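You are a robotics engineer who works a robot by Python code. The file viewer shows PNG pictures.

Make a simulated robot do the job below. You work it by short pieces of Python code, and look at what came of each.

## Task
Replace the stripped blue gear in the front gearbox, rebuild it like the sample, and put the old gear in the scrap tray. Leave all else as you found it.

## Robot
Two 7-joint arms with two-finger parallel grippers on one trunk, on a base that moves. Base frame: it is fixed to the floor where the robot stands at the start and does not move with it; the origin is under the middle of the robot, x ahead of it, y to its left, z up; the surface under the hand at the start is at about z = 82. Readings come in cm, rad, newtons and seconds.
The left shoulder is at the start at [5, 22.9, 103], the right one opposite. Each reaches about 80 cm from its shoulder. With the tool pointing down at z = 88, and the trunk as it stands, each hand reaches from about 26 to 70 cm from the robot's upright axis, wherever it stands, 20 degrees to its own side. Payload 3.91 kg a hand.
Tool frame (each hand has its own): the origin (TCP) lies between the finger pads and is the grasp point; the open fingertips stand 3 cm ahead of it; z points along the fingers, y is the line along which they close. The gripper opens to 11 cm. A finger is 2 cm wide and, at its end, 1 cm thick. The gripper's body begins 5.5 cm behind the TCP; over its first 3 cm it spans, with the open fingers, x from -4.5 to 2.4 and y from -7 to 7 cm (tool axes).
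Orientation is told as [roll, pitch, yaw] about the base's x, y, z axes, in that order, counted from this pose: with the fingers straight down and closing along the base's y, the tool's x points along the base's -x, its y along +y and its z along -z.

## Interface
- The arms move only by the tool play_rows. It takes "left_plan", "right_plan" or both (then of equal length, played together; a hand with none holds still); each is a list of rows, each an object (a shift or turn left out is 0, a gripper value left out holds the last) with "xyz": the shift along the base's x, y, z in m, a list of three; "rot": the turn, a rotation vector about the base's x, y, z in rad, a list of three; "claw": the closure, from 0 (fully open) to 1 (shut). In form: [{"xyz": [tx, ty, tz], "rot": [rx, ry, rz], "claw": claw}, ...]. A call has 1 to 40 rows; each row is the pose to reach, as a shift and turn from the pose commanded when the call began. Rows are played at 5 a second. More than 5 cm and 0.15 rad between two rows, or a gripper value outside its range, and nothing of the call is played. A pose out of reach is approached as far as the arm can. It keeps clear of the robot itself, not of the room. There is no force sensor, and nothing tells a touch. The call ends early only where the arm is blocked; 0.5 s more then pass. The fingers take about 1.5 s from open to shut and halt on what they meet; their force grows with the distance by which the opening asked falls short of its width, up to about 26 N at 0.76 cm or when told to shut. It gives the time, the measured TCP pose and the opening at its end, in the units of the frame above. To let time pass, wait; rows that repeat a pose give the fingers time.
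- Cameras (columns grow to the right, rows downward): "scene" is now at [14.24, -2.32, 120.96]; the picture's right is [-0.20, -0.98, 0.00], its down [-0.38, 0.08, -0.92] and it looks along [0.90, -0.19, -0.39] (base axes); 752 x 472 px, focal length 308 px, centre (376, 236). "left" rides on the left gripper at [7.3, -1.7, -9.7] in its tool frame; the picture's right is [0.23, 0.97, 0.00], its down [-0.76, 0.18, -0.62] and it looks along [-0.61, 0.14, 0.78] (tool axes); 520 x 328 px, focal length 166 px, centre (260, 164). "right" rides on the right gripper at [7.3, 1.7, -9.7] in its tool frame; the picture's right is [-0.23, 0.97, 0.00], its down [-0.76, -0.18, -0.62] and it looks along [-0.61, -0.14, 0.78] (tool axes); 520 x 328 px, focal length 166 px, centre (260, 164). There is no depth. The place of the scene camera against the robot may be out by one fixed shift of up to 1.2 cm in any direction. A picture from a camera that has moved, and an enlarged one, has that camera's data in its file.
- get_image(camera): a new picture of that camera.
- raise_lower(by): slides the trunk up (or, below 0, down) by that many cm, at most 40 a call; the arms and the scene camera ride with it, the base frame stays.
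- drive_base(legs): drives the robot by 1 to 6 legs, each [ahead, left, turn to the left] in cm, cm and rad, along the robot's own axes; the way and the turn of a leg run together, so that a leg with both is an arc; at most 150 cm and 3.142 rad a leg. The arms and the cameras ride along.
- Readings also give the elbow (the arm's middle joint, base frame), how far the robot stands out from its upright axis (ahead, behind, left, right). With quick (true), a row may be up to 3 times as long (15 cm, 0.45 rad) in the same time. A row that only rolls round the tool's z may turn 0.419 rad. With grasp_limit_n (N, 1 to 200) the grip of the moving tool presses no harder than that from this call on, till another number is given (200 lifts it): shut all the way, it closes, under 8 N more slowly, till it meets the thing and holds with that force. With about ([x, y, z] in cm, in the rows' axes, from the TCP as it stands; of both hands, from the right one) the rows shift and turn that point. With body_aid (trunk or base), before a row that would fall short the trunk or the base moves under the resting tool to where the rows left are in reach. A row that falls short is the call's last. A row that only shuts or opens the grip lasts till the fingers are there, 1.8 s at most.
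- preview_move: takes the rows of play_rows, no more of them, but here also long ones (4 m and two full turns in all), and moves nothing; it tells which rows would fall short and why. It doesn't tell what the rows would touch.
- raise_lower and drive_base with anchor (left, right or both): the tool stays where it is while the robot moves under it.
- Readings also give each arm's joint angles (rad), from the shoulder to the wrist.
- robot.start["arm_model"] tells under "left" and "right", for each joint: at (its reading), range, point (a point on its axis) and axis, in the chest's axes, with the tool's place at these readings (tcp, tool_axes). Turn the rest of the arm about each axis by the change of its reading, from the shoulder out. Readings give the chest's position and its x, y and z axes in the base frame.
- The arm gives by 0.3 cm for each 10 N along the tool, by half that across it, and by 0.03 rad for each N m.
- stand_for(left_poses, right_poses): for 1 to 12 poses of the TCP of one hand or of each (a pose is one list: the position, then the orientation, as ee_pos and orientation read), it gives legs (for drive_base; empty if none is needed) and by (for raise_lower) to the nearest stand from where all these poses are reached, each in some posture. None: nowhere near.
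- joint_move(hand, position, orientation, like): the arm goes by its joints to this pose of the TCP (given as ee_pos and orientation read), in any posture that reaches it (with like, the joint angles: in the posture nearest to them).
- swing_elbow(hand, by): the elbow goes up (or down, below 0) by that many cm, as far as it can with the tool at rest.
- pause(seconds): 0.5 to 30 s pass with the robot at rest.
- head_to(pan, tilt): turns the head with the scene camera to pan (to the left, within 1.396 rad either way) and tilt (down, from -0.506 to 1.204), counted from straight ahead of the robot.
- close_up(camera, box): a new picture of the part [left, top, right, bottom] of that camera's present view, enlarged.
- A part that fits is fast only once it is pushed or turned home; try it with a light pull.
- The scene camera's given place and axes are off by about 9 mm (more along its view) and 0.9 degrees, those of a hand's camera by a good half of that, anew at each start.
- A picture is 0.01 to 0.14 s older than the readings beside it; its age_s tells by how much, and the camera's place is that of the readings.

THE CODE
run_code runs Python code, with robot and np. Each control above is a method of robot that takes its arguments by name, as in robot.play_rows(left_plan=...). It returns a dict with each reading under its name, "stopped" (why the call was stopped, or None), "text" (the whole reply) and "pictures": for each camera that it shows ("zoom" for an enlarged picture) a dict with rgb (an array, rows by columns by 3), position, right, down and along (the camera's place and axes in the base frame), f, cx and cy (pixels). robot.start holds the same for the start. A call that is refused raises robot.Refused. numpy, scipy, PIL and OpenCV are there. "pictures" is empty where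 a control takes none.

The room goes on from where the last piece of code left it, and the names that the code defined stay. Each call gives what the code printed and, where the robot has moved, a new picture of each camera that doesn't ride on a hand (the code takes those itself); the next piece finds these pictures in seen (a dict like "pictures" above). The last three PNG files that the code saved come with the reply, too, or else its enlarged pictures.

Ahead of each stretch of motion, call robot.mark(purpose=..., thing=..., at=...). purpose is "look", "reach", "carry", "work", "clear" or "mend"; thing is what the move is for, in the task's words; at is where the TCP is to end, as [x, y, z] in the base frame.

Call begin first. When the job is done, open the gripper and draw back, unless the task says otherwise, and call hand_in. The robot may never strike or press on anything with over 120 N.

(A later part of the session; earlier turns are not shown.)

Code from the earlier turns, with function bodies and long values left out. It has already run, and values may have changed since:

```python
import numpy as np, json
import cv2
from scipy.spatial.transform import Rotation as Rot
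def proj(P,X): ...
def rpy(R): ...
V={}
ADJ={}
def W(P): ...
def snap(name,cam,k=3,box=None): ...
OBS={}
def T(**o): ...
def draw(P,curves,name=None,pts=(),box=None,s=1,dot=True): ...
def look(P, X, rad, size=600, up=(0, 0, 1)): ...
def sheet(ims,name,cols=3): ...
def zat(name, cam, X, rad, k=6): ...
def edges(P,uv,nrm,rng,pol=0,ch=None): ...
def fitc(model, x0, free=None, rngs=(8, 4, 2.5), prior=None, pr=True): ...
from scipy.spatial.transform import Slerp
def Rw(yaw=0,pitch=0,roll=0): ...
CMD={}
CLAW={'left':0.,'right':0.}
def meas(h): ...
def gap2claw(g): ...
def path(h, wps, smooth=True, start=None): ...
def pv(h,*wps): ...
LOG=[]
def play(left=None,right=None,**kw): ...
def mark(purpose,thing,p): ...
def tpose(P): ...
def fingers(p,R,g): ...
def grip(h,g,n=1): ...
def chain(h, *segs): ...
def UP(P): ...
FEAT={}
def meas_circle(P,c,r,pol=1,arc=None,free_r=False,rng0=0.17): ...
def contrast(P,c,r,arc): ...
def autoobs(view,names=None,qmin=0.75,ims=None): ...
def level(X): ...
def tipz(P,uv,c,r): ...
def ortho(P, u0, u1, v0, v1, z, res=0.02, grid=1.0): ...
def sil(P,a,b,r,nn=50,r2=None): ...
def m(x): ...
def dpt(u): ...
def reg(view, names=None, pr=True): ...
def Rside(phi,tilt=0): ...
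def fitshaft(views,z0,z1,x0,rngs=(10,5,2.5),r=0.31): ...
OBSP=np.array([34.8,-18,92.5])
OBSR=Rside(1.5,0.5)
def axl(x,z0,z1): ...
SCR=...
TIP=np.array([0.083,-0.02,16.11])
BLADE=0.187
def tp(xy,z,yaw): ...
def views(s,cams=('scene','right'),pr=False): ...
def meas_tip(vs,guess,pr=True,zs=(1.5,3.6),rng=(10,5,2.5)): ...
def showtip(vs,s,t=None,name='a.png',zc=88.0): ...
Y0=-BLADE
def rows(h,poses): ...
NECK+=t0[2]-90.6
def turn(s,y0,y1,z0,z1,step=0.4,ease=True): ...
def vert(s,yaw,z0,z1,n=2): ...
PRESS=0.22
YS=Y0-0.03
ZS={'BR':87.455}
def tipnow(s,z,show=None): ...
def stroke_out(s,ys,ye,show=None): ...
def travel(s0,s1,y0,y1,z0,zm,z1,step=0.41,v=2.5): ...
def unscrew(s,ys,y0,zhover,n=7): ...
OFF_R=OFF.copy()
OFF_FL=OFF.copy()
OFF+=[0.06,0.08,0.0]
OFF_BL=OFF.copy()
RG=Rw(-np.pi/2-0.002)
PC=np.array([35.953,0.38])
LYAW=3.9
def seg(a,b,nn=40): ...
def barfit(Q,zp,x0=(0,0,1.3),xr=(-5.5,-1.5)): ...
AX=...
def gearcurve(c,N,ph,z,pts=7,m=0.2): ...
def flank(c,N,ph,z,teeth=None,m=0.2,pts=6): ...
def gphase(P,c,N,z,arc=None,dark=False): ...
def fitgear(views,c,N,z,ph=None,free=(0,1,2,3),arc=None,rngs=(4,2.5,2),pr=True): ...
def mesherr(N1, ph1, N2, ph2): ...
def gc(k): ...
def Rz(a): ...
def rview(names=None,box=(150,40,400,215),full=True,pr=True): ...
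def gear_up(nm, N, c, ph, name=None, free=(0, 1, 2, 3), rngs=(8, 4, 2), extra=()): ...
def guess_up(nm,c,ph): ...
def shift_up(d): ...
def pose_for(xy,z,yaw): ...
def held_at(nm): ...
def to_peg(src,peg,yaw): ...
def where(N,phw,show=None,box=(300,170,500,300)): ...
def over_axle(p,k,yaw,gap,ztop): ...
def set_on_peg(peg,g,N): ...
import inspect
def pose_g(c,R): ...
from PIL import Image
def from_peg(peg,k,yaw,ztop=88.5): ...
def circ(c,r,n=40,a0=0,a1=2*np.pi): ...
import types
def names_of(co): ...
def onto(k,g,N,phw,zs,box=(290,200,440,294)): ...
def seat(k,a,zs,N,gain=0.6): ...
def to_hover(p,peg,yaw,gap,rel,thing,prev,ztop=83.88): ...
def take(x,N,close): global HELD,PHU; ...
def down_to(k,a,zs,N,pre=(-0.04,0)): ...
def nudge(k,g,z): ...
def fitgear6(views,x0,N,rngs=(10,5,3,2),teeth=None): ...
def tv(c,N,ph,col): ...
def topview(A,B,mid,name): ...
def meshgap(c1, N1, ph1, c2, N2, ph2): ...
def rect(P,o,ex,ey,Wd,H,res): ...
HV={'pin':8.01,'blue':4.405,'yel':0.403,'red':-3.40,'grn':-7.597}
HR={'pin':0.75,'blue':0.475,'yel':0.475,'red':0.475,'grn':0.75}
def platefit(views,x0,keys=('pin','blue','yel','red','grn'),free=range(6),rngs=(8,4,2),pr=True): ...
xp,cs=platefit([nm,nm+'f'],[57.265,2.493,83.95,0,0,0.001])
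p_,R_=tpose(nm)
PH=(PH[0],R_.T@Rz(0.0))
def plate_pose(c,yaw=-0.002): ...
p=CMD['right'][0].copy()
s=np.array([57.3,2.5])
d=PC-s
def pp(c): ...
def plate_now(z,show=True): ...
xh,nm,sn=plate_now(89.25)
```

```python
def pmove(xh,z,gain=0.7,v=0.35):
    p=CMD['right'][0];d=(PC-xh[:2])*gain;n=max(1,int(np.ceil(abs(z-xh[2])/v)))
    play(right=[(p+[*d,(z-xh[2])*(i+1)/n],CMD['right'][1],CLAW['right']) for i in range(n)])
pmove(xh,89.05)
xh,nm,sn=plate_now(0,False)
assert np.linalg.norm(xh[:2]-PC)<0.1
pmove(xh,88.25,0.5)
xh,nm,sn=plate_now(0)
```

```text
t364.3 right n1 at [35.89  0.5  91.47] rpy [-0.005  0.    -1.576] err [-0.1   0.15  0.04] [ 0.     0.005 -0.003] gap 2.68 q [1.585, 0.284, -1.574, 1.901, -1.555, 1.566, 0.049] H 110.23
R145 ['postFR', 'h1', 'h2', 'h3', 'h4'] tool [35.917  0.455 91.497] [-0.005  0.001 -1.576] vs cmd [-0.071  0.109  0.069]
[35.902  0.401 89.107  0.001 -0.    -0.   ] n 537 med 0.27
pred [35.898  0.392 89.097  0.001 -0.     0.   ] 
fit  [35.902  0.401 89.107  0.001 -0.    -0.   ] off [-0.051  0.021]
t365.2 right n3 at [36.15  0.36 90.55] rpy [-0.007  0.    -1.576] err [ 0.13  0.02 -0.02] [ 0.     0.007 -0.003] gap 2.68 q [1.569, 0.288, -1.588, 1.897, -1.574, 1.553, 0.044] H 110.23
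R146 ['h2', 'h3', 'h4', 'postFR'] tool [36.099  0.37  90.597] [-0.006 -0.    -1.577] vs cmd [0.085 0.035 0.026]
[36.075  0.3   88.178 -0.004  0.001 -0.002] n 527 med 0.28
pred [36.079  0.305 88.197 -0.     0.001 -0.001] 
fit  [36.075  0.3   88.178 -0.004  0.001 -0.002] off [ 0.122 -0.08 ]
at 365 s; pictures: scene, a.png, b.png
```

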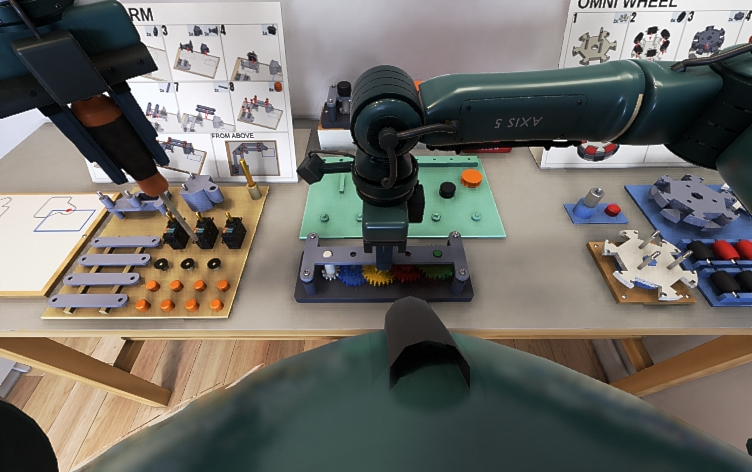

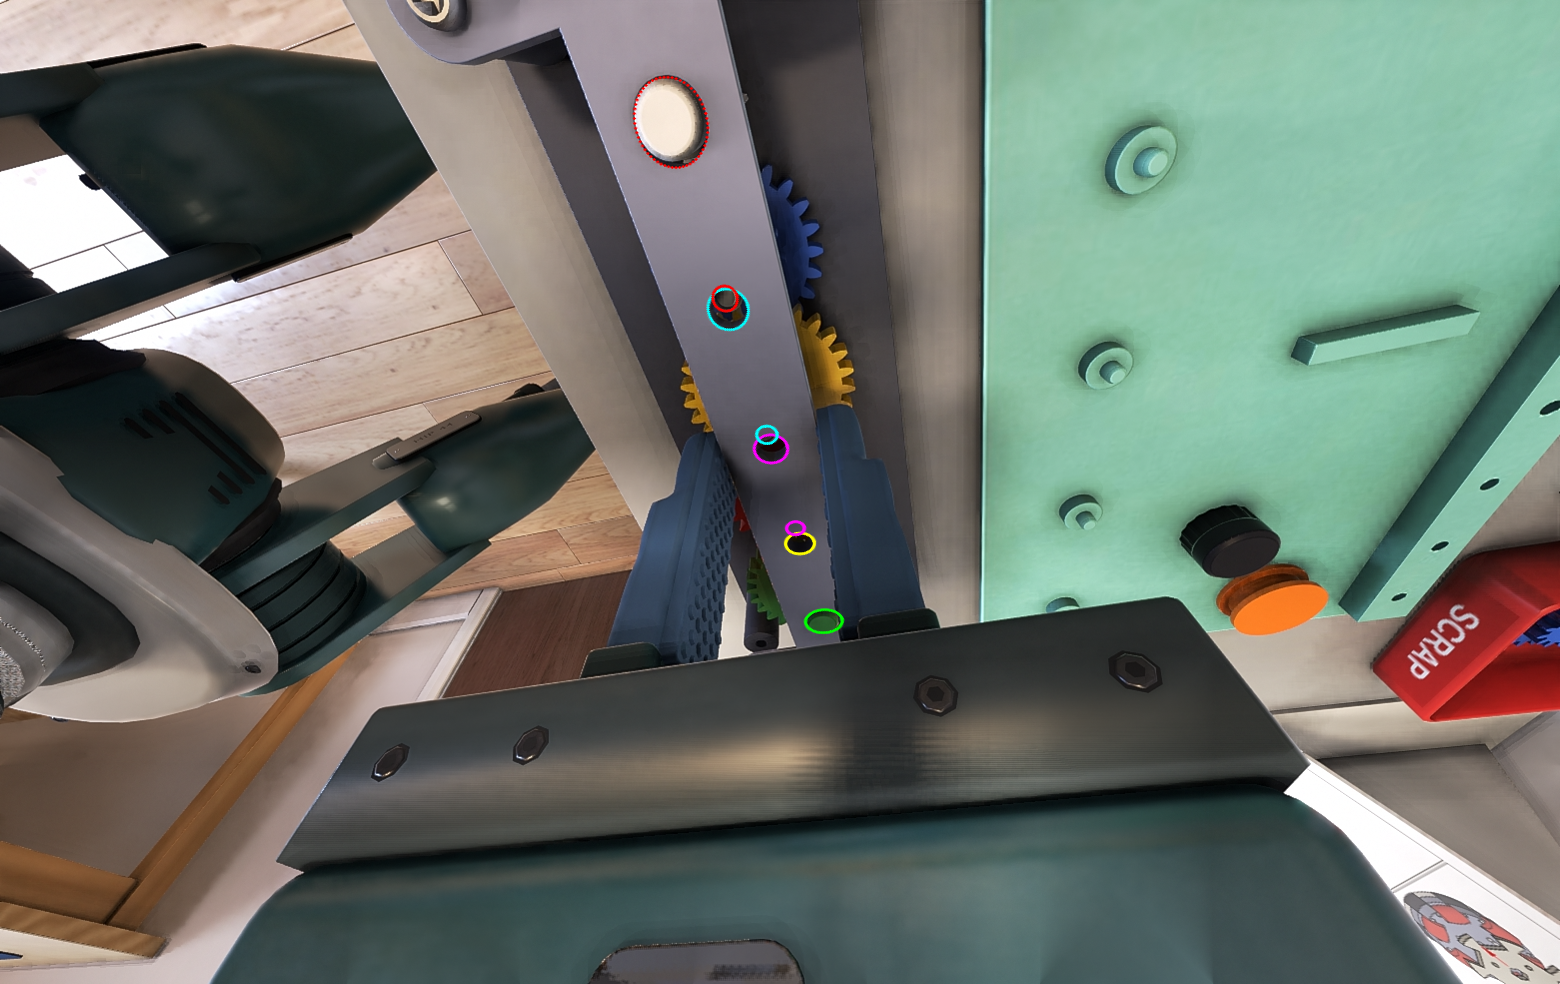

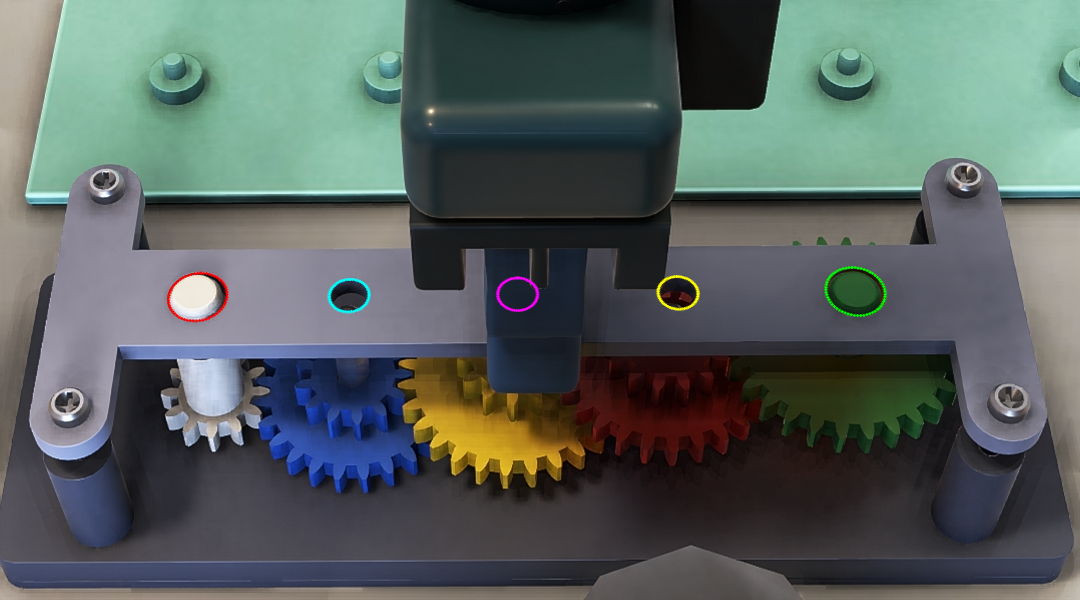

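```python
p=CMD['right'][0];R=CMD['right'][1];cl=CLAW['right'];d=np.r_[(PC-xh[:2])*0.8,0]
play(right=[(p+d+[0,0,-0.03],R,cl),(p+d+[0,0,-0.22],R,cl),(p+d+[0,0,-0.45],R,cl)])
xh,nm,sn=plate_now(0)
```

```text
t366.1 right n3 at [35.86  0.42 90.14] rpy [-0.007  0.    -1.576] err [-0.06  0.02  0.02] [ 0.     0.007 -0.003] gap 2.68 q [1.562, 0.284, -1.595, 1.899, -1.583, 1.548, 0.049] H 110.23
R147 ['h2', 'h3', 'h4'] tool [35.944  0.426 90.139] [-0.006  0.    -1.575] vs cmd [0.028 0.027 0.018]
[35.929  0.372 87.744 -0.001  0.001 -0.   ] n 477 med 0.28
pred [35.924  0.362 87.74   0.     0.001  0.001] 
fit  [35.929  0.372 87.744 -0.001  0.001 -0.   ] off [-0.024 -0.008]
at 366 s; pictures: scene, a.png, b.png
```

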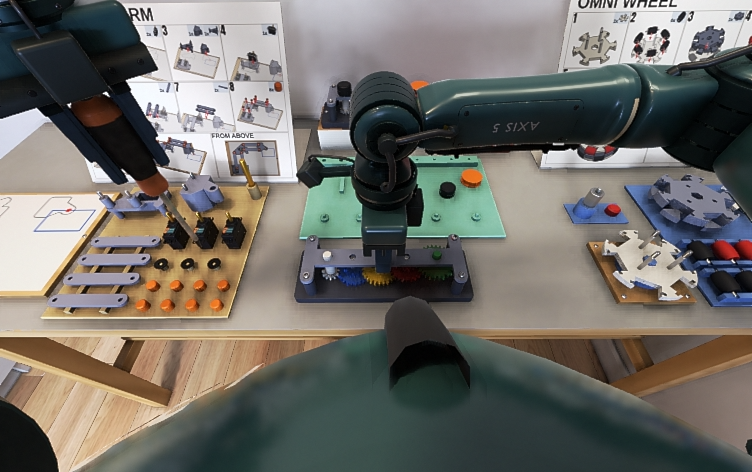

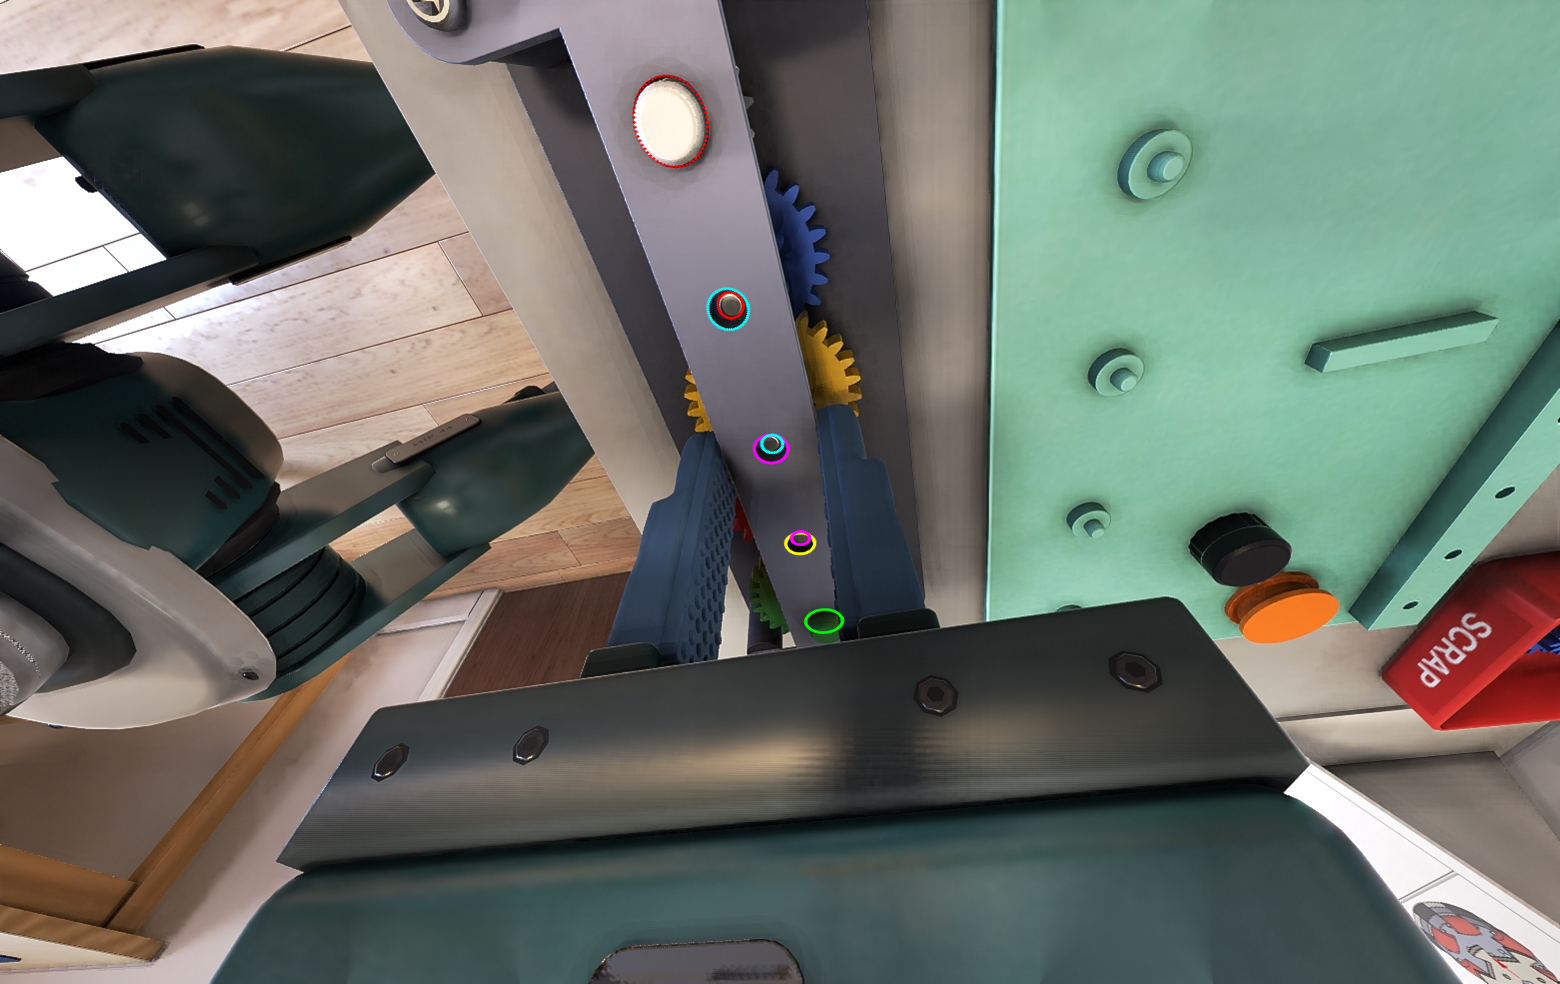

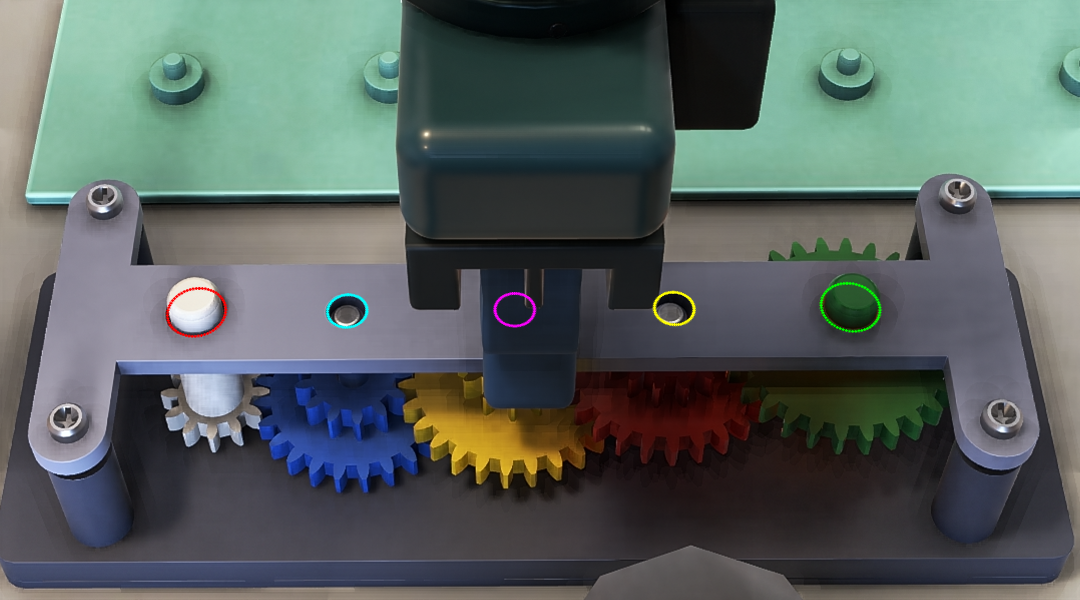

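```python
p=CMD['right'][0];R=CMD['right'][1];cl=CLAW['right']
play(right=[(p+[0,0,-0.25],R,cl),(p+[0,0,-0.5],R,cl)])
nm=rview();p_,R_=tpose(nm);x0=np.r_[p_+R_@PH[0],Rot.from_matrix(R_@PH[1]).as_rotvec()];print(x0,x0[:2]-PC)
sn='S'+nm[1:];snap(sn,'scene',6,[295,205,475,305]);autoobs(sn);reg(sn,pr=False)
draw(W(sn),[circ([*SCR[s],87.283],0.45) for s in SCR],'b.png')
sheet([draw(look(W(sn),[*SCR[s],87.4],1.5,450),[]) for s in SCR],'a.png',4)
```

```text
t366.8 right n2 at [35.86  0.41 89.7 ] rpy [-0.005 -0.002 -1.576] err [-0.05  0.01  0.08] [-0.002  0.005 -0.003] gap 2.68 q [1.555, 0.283, -1.604, 1.897, -1.593, 1.543, 0.049] H 110.24
R148 ['h2', 'h3', 'h4'] tool [35.961  0.411 89.658] [-0.004 -0.002 -1.576] vs cmd [0.045 0.012 0.037]
[35.943  0.343 87.258 -0.002 -0.001  0.   ] [-0.01  -0.037]
at 367 s; pictures: scene, b.png, a.png
```

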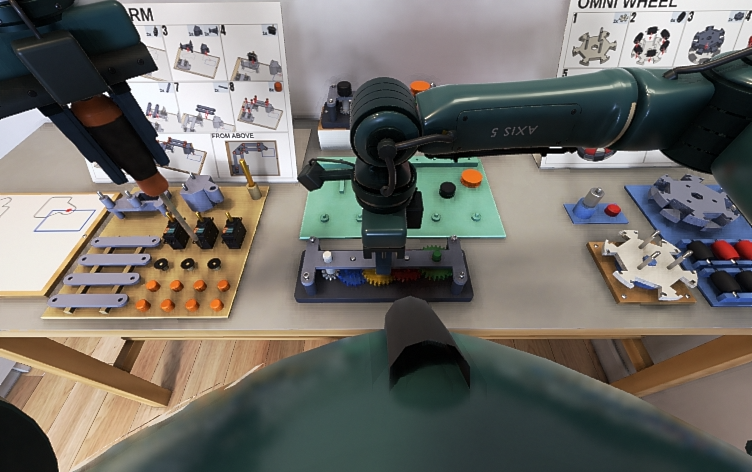

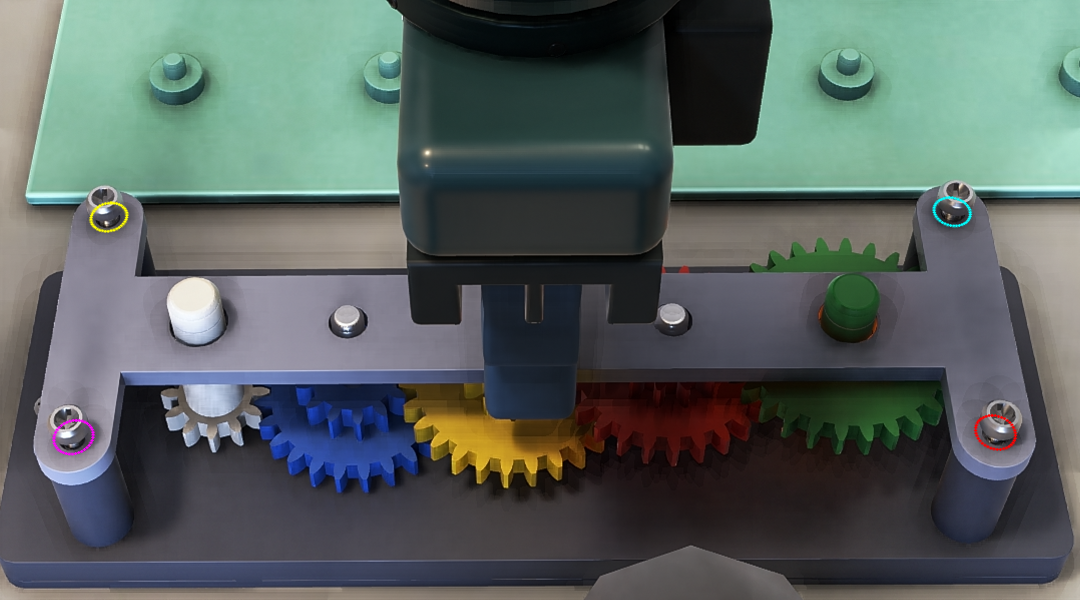

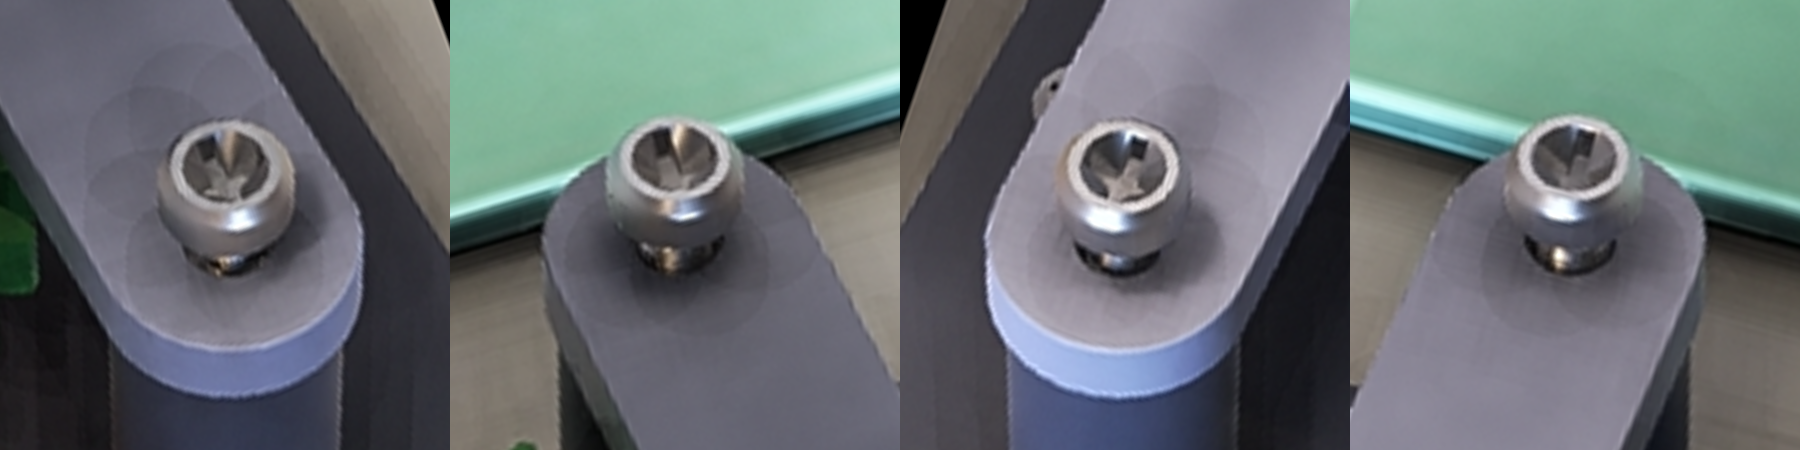

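```python
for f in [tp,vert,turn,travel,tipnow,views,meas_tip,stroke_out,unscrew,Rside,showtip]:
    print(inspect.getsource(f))
print(OFF,OFF_R,OFF_FL,OFF_BL,ZS,PRESS,TIP,BLADE,Y0,YS,NECK,LYAW,OBSP)
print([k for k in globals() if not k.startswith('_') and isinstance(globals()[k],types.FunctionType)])
for l in LOG:
    if 30<l[1]<120 or 240<l[1]<260: print(l[0][0],l[1],l[2][0].round(2),rpy(l[2][1]).round(3),(l[3]-l[2][0]).round(2),l[5][6] if l[0]=='left' else l[5],l[6][2])
```

```text
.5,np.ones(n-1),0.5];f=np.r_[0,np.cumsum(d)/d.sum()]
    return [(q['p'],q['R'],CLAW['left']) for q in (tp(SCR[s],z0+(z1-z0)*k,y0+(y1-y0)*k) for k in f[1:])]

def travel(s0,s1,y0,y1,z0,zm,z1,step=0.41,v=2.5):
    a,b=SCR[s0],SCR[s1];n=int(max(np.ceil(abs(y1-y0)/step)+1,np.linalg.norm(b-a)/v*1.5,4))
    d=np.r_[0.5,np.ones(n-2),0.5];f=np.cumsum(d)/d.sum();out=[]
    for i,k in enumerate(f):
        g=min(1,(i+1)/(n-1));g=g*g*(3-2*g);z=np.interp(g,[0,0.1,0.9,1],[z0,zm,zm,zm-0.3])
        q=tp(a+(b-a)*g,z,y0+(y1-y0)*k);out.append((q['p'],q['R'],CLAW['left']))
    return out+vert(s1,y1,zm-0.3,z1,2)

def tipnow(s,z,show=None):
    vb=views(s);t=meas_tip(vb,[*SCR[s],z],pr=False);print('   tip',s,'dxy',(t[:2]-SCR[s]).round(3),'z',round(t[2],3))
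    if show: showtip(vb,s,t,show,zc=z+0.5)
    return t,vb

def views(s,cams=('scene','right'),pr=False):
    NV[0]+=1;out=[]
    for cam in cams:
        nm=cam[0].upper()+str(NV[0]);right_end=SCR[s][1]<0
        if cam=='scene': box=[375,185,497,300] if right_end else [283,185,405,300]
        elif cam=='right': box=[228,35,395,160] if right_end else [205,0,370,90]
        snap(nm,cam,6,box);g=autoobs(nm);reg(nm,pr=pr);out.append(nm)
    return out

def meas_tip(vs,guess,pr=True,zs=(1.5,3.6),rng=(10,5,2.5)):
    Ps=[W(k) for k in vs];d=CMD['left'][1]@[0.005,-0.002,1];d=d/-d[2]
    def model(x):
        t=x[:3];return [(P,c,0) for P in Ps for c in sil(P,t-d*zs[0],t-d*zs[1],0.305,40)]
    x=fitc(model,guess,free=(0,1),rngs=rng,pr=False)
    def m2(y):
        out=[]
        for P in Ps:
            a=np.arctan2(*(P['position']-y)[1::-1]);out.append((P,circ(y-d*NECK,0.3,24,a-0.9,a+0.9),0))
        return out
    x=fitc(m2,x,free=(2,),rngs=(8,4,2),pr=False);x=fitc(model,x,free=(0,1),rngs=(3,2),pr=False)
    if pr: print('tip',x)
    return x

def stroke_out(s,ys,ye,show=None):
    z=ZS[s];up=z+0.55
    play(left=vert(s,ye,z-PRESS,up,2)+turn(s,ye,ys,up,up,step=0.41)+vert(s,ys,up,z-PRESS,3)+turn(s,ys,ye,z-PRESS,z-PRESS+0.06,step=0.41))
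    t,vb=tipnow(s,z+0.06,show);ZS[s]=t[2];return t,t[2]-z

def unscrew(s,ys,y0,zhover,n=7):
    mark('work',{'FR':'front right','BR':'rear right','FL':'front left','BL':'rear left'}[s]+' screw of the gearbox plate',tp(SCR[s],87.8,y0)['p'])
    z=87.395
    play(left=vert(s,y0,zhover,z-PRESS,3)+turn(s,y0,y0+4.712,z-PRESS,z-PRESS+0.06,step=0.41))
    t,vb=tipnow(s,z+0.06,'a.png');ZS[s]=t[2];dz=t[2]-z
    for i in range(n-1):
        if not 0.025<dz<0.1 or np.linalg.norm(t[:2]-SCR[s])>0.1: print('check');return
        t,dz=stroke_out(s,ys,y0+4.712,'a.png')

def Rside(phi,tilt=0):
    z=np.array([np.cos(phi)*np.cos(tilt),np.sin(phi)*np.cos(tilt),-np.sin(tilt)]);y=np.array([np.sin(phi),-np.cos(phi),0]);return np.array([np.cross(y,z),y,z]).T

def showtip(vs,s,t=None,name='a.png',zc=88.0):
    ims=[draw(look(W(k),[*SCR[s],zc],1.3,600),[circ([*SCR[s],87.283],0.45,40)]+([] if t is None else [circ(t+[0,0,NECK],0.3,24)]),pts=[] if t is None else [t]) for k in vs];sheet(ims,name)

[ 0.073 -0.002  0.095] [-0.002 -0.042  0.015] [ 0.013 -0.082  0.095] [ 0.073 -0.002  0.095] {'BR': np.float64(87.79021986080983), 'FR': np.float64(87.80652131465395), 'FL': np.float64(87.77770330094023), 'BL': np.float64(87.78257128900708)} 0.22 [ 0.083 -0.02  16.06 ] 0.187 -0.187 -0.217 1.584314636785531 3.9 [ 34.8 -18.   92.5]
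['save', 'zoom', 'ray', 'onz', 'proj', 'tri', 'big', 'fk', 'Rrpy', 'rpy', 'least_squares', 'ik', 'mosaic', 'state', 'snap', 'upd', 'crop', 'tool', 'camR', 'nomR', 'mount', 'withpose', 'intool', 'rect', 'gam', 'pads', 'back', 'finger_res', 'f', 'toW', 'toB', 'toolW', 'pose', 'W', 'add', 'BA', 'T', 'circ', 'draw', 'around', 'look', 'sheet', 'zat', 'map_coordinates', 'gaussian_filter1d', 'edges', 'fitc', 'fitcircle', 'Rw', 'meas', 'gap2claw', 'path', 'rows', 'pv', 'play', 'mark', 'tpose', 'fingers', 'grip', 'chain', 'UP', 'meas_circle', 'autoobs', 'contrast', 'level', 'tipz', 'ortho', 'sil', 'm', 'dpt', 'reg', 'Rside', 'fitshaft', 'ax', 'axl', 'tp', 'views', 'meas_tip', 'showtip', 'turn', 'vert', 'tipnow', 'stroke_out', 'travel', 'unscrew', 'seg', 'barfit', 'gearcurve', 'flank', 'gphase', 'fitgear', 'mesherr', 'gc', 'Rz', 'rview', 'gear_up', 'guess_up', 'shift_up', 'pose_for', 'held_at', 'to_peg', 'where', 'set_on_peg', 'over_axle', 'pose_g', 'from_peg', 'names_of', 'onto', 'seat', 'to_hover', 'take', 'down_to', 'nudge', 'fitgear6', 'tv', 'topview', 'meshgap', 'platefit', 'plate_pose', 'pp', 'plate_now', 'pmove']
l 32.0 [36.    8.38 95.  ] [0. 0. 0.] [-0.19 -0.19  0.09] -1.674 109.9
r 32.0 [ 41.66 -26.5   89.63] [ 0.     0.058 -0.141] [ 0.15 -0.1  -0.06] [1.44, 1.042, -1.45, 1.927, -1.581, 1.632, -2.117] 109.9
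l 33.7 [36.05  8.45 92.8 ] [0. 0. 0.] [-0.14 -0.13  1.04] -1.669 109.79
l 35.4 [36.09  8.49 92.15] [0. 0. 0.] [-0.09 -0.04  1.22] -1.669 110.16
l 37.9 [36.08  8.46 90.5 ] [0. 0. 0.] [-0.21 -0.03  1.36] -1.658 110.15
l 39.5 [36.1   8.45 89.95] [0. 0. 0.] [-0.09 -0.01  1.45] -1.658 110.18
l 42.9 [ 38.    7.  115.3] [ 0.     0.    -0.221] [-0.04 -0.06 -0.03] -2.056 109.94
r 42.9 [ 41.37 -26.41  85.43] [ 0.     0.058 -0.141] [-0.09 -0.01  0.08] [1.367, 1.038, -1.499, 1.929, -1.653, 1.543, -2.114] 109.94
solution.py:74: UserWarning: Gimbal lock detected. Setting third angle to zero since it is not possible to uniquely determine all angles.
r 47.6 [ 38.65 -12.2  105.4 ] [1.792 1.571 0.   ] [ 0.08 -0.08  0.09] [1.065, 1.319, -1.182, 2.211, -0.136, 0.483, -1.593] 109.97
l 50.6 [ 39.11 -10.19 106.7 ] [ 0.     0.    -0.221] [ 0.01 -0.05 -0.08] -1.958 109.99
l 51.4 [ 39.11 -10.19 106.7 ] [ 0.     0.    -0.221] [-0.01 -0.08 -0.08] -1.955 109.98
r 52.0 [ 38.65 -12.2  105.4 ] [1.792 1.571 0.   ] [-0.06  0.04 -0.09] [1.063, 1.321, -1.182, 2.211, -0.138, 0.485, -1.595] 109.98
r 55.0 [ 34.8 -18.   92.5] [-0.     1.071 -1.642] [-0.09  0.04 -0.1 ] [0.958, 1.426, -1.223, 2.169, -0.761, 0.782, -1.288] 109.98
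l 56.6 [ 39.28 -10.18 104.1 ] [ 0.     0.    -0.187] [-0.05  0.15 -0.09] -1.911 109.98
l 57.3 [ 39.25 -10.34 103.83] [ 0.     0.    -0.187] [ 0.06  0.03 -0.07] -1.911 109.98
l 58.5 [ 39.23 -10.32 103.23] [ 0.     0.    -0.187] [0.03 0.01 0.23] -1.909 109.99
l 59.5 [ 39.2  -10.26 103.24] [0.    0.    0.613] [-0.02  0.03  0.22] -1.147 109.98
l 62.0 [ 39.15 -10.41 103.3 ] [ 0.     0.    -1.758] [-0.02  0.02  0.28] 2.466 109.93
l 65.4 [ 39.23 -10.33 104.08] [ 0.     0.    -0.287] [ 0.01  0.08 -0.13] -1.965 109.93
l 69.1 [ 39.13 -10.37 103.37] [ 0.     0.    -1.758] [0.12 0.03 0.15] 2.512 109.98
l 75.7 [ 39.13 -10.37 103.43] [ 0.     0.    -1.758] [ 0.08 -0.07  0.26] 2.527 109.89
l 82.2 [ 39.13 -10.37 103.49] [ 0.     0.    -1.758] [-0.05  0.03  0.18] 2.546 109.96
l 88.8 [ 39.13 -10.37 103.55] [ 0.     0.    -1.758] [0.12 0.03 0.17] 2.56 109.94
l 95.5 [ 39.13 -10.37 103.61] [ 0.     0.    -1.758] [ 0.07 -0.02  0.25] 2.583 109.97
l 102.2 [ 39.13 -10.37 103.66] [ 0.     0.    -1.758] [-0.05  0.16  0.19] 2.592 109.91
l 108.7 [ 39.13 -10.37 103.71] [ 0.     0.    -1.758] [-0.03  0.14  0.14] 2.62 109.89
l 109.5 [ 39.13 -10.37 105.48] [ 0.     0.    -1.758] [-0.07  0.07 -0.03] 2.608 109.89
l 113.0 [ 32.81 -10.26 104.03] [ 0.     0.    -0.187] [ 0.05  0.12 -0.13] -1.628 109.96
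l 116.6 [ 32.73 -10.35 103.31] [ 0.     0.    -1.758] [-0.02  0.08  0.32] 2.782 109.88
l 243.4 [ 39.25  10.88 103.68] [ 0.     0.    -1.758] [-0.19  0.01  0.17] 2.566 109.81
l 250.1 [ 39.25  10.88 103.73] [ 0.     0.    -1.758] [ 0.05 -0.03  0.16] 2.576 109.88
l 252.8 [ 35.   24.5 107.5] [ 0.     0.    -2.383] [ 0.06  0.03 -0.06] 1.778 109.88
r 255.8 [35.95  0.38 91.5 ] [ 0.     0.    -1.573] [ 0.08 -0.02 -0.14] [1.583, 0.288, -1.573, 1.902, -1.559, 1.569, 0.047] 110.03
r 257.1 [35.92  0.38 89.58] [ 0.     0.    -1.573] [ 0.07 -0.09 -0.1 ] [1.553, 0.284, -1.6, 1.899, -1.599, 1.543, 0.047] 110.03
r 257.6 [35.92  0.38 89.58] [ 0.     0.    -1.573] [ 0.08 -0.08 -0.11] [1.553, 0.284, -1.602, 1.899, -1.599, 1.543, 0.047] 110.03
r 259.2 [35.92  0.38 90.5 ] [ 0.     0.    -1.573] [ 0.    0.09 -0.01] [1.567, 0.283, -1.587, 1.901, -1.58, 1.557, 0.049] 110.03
at 367 s; pictures: none, as the robot has not moved
```

```python
print(robot.start['arm_model']['left'][-1] if isinstance(robot.start['arm_model']['left'],list) else {k:(v if k!='joints' else v[-1]) for k,v in robot.start['arm_model']['left'].items()})
for l in LOG:
    if l[0]=='left' and 116<l[1]<243: print(l[1],l[2][0].round(2),(l[3]-l[2][0]).round(2),l[5][6],l[6][2])
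ims=[]
for s in SCR:
    zat('X'+s,'scene',[*SCR[s],88.0],1.5)
    ims.append(ortho(W('X'+s),SCR[s][0]-0.6,SCR[s][0]+0.6,SCR[s][1]-0.6,SCR[s][1]+0.6,88.06,res=0.003,grid=0))
for s in SCR:
    zat('Y'+s,'left',[*SCR[s],88.0],1.5)
    ims.append(ortho(W('Y'+s),SCR[s][0]-0.6,SCR[s][0]+0.6,SCR[s][1]-0.6,SCR[s][1]+0.6,88.06,res=0.003,grid=0))
sheet([i[:399,:399] for i in ims],'a.png',4)
```

```text
{'at': [1.6818, 0.47229, -1.22871, 1.48004, -1.50151, 1.96943, -2.1026], 'range': [[-1.15192, 2.96706], [-0.40143, 2.56563], [-2.56563, 2.56563], [0.03491, 2.51327], [-2.86234, 2.86234], [-2.00713, 2.00713], [-3.00197, 3.00197]], 'point': [[5.0, 16.46, 0.0], [5.0, 22.9, 0.0], [13.23, 27.13, 0.92], [33.21, 35.32, 3.82], [39.39, 28.76, 7.68], [48.93, 12.55, 15.6], [48.93, 12.55, 10.1]], 'axis': [[0.0, -1.0, 0.0], [-0.1109, 0.0, 0.9938], [-0.8851, -0.4549, -0.0987], [0.256, -0.2987, -0.9194], [-0.4674, 0.7943, -0.3882], [0.8619, 0.5071, 0.0], [0.0, 0.0, 1.0]], 'slides': [False, False, False, False, False, False, False], 'tcp': [48.93, 12.55, -3.4], 'tool_axes': [[-1.0, -0.0001, 0.0], [-0.0001, 1.0, 0.0], [0.0, 0.0, -1.0]]}
116.6 [ 32.73 -10.35 103.31] [-0.02  0.08  0.32] 2.782 109.88
123.2 [ 32.73 -10.35 103.38] [0.04 0.13 0.22] 2.805 109.83
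129.8 [ 32.73 -10.35 103.44] [-0.04  0.01  0.24] 2.831 109.84
136.3 [ 32.73 -10.35 103.51] [0.1  0.18 0.14] 2.866 109.88
142.9 [ 32.73 -10.35 103.56] [0.04 0.06 0.29] 2.782 109.97
149.5 [ 32.73 -10.35 103.62] [-0.07  0.02  0.22] 2.805 109.86
156.0 [ 32.73 -10.35 103.69] [-0.13  0.02  0.22] 2.834 109.9
159.8 [ 32.86  10.94 104.03] [-0.02  0.04 -0.15] -1.785 109.89
163.7 [ 32.79  10.81 103.39] [-0.04  0.05  0.08] 2.724 109.95
170.2 [ 32.79  10.81 103.43] [0.04 0.08 0.22] 2.742 110.09
176.8 [ 32.79  10.81 103.49] [ 0.02 -0.02  0.19] 2.705 109.79
183.3 [ 32.79  10.81 103.55] [0.08 0.07 0.12] 2.723 109.77
189.9 [ 32.79  10.81 103.61] [-0.09  0.05  0.16] 2.7 109.8
196.5 [ 32.79  10.81 103.67] [-0.01 -0.01  0.13] 2.728 109.85
203.1 [ 32.79  10.81 103.72] [-0.03  0.04  0.12] 2.693 109.9
207.0 [ 39.27  10.89 104.11] [-0.13 -0.08 -0.07] -1.983 110.05
210.6 [ 39.25  10.88 103.39] [-0.05  0.07  0.12] 2.59 109.87
217.1 [ 39.25  10.88 103.43] [-0.06  0.01  0.21] 2.597 109.84
223.7 [ 39.25  10.88 103.49] [-0.02  0.05  0.16] 2.573 109.9
230.3 [ 39.25  10.88 103.56] [0.09 0.17 0.11] 2.588 109.98
236.8 [ 39.25  10.88 103.61] [-0.11 -0.01  0.27] 2.601 110.03
at 367 s; pictures: a.png
```

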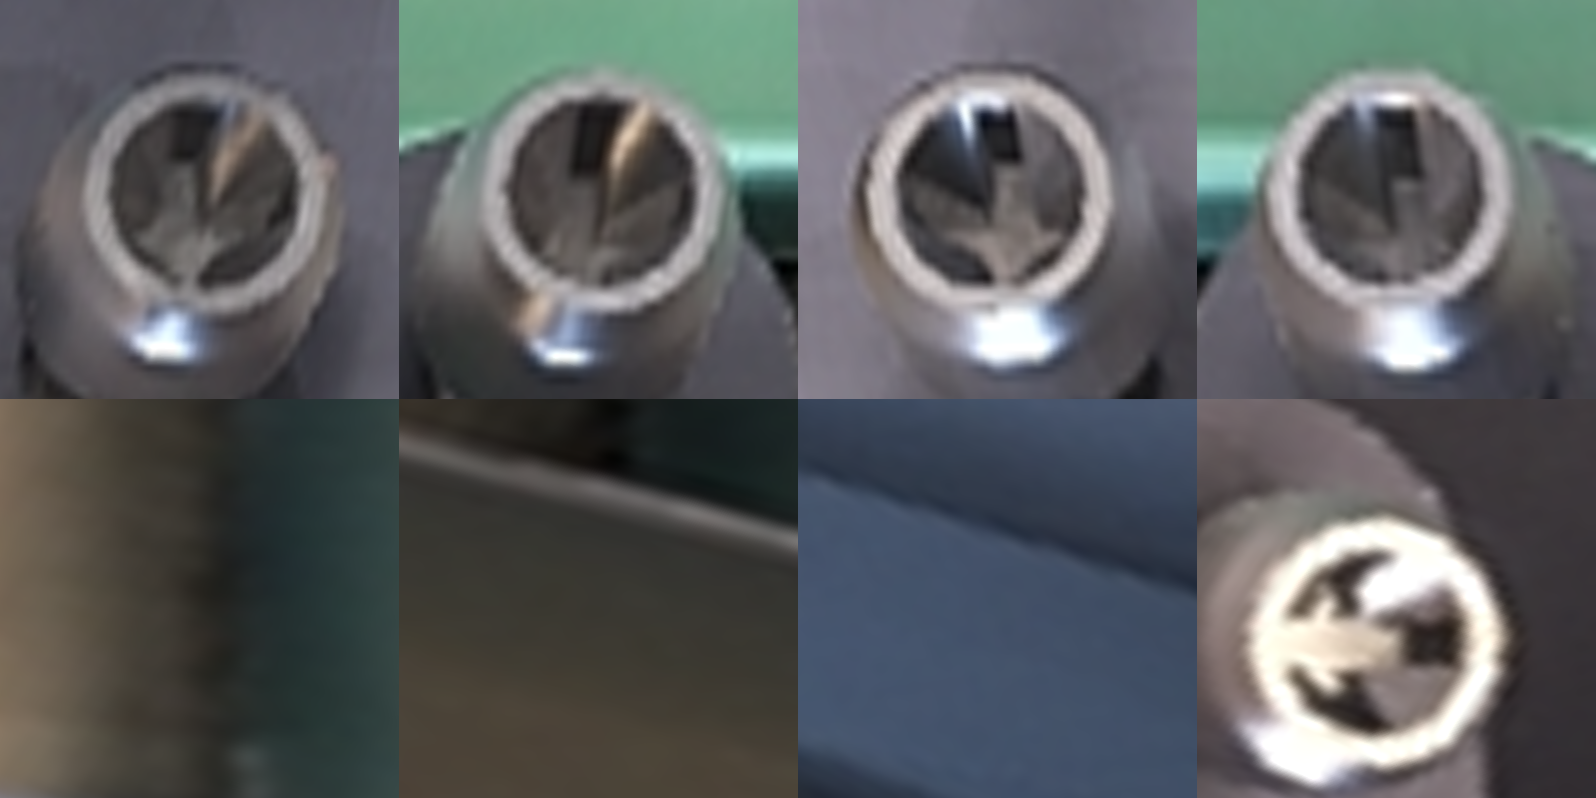

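```python
Y1=Y0+4.712
OFFS={'BL':OFF_BL,'FL':OFF_FL,'FR':OFF_R,'BR':OFF_R}
NAME={'FR':'front right','BR':'rear right','FL':'front left','BL':'rear left'}
p=CMD['right'][0].copy();Rm=Slerp([0,1],Rot.from_matrix([RG,OBSR]))
rp=chain('right',[dict(p=p+[0,0,2.2],v=1.5),dict(p=p+[-0.1,-2.0,4.2],R=Rm(0.08).as_matrix(),v=2.5),dict(p=[35.2,-11.5,94.2],R=Rm(0.6).as_matrix(),gap=7,v=3),dict(p=OBSP,R=OBSR,gap=9,v=2.5)])
OFF=OFFS['BL']
lp=[(CMD['left'][0],CMD['left'][1],1.0)]*3+chain('left',[dict(**tp(SCR['BL']+[-0.4,1.5],90.6,Y1-0.04),v=2.2),dict(**tp(SCR['BL'],89.7,Y1),v=1.2),dict(**tp(SCR['BL'],88.5,Y1),v=0.7)])
print(len(rp),len(lp))
mark('clear','cover plate',OBSP)
play(right=chain('right',3.8))
mark('reach','rear left screw of the gearbox plate, with the screwdriver',tp(SCR['BL'],87.8,Y1)['p'])
play(left=lp,right=rp)
for k in ('postFR','postBR','postFL','postBL'): FEAT.pop(k,None)
vb=views('BL');t=meas_tip(vb,[*SCR['BL'],88.5]);print(t[:2]-SCR['BL'])
showtip(vb,'BL',t,'a.png',zc=88.4)
snap('Sx','scene',6,[295,205,475,305]);autoobs('Sx');reg('Sx')
xs,cs=platefit(['Sx'],[*PC,87.283,0,0,-0.002],keys=('blue','yel','red'),free=(0,1),rngs=(3,2));draw(W('Sx'),cs,'b.png')
```

```text
12 14
t367.4 right n1 at [35.86  0.42 89.7 ] rpy [-0.003 -0.003 -1.576] err [-0.06  0.02  0.08] [-0.003  0.003 -0.003] gap 3.81 q [1.555, 0.283, -1.604, 1.897, -1.593, 1.543, 0.049] H 110.23
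t370.7 left n14 at [ 39.18  10.84 104.69] rpy [ 0.001  0.005 -1.763] err [-0.07 -0.04  0.03] [ 0.005 -0.002 -0.005] gap 2.89 q [2.248, 0.565, -1.923, 1.901, -1.028, 1.445, 2.576] H 109.98
t370.7 right n14 at [ 34.98 -18.01  92.51] rpy [ 0.007  1.07  -1.636] err [ 0.18 -0.01  0.01] [-0.001 -0.003 -0.001] gap 8.97 q [0.998, 1.431, -1.264, 2.168, -0.757, 0.778, -1.292] H 109.98
tip [39.756 11.216 88.463]
[0.581 0.246]
reg Sx 6 [-0.001  0.007  6.795 -0.303  0.     0.149] 484.3
[35.96   0.336 87.283  0.     0.    -0.002] n 72 med 0.68
at 371 s; pictures: scene, a.png, b.png
```

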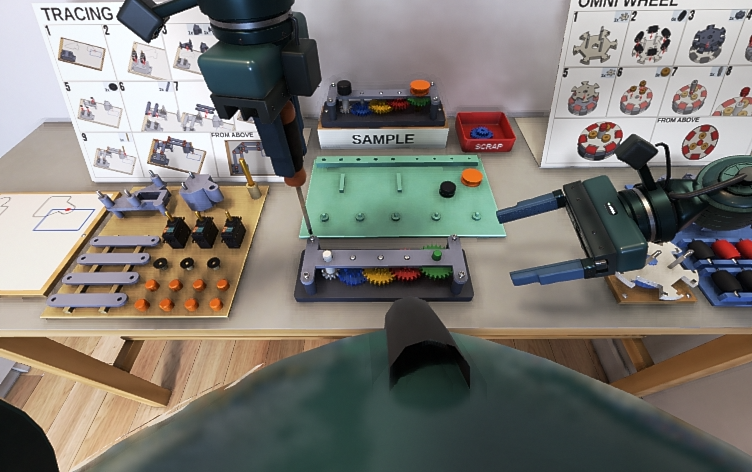

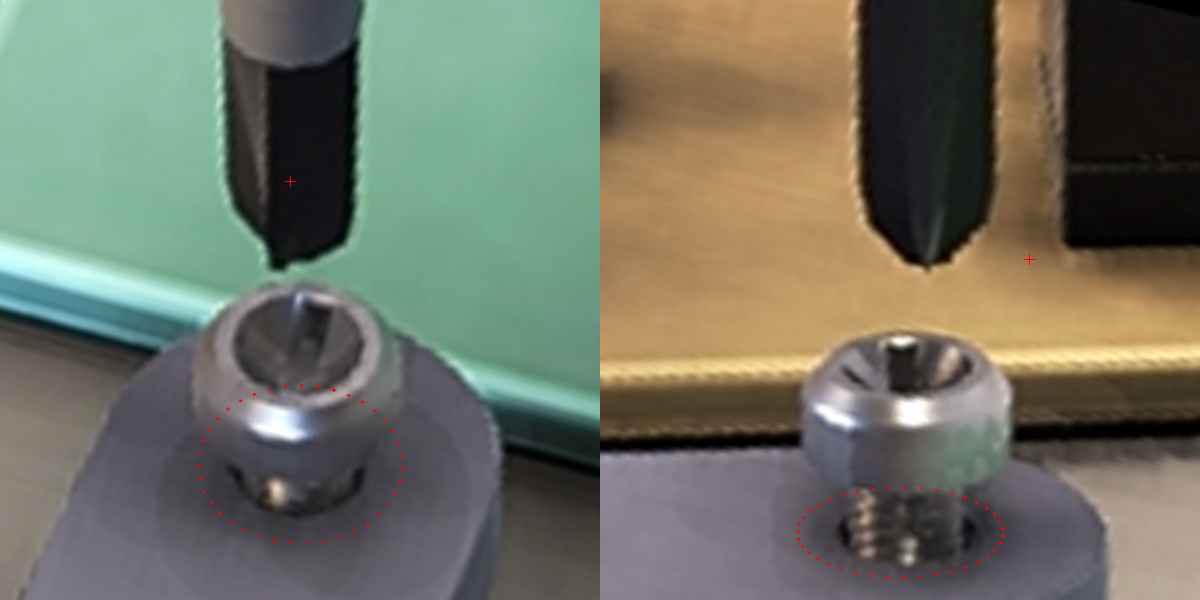

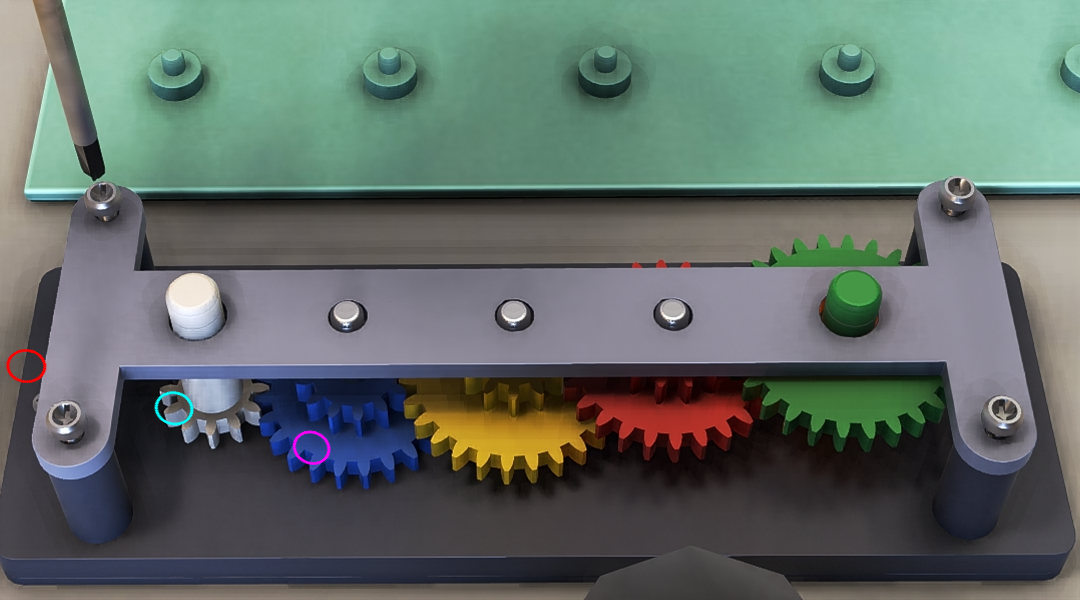

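```python
for k in OBS: OBS[k].pop('Sx',None)
ADJ.pop(V['Sx']['key'],None)
print(V['Sx']['key'],V[vb[0]]['key'])
for k in ('q2','q3','q4'): FEAT[k]=dict(FEAT['q1'])
snap('S150a','scene',6,[295,150,500,305]);print(autoobs('S150a'));reg('S150a')
xs,cs=platefit(['S150a'],[*PC,87.283,0,0,-0.002],keys=('blue','yel','red'),free=(0,1,5),rngs=(3,2))
for s in SCR:
    x,q,cv=meas_circle(W('S150a'),np.array([*SCR[s],88.06]),0.29,1,None,True,0.1);print(s,(x[:2]-SCR[s]).round(3),x[3].round(3),q);cs.append(cv)
draw(W('S150a'),cs,'b.png')
snap('R150a','right',6,[160,0,420,200]);print(autoobs('R150a'));reg('R150a')
xr,cs=platefit(['R150a'],xs,keys=('blue','yel','red'),free=(0,1),rngs=(3,2))
draw(W('R150a'),cs,'a.png')
```

```text
('scene', 370.7) ('scene', 370.7)
['h1:[0. 0.] r0.284 q1.0', 'h2:[ 0.01 -0.  ] r0.282 q1.0', 'h3:[-0. -0.] r0.281 q1.0', 'h4:[0.01 0.  ] r0.282 q1.0', 'H1:[0. 0.] r0.442 q1.0', 'H2:[0. 0.] r0.443 q1.0', 'H3:[-0.  0.] r0.443 q1.0', 'H4:[-0.  0.] r0.443 q1.0', 'H5:[0. 0.] r0.446 q1.0', 'q1:[-0. -0.] r0.790 q1.0', 'q2:[-0.01  0.  ] r0.790 q0.9', 'q3:[-0. -0.] r0.790 q1.0', 'q4:[-0.  0.] r0.790 q1.0']
reg S150a 14 [ 0.008  0.001  0.004  0.     0.    -0.   ] 0.3
[35.952  0.382 87.283  0.     0.    -0.002] n 172 med 0.12
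FR [ 0.015 -0.009] 0.283 1.0
BR [ 0.025 -0.004] 0.28 0.95
FL [0.019 0.025] 0.282 0.9
BL [0.024 0.019] 0.283 0.8666666666666667
['H2:[-0.02  0.05] r0.443 q1.0', 'H3:[-0.02  0.05] r0.448 q1.0', 'q1:[0.01 0.  ] r0.790 q1.0', 'q2:[0.02 0.01] r0.790 q1.0', 'q3:[0.02 0.02] r0.790 q1.0', 'q4:[0.03 0.04] r0.790 q1.0']
reg R150a 7 [-0.132 -0.052 -0.004 -0.     0.    -0.001] 0.8
[35.964  0.366 87.283  0.     0.    -0.002] n 137 med 0.21
at 371 s; pictures: b.png, a.png
```

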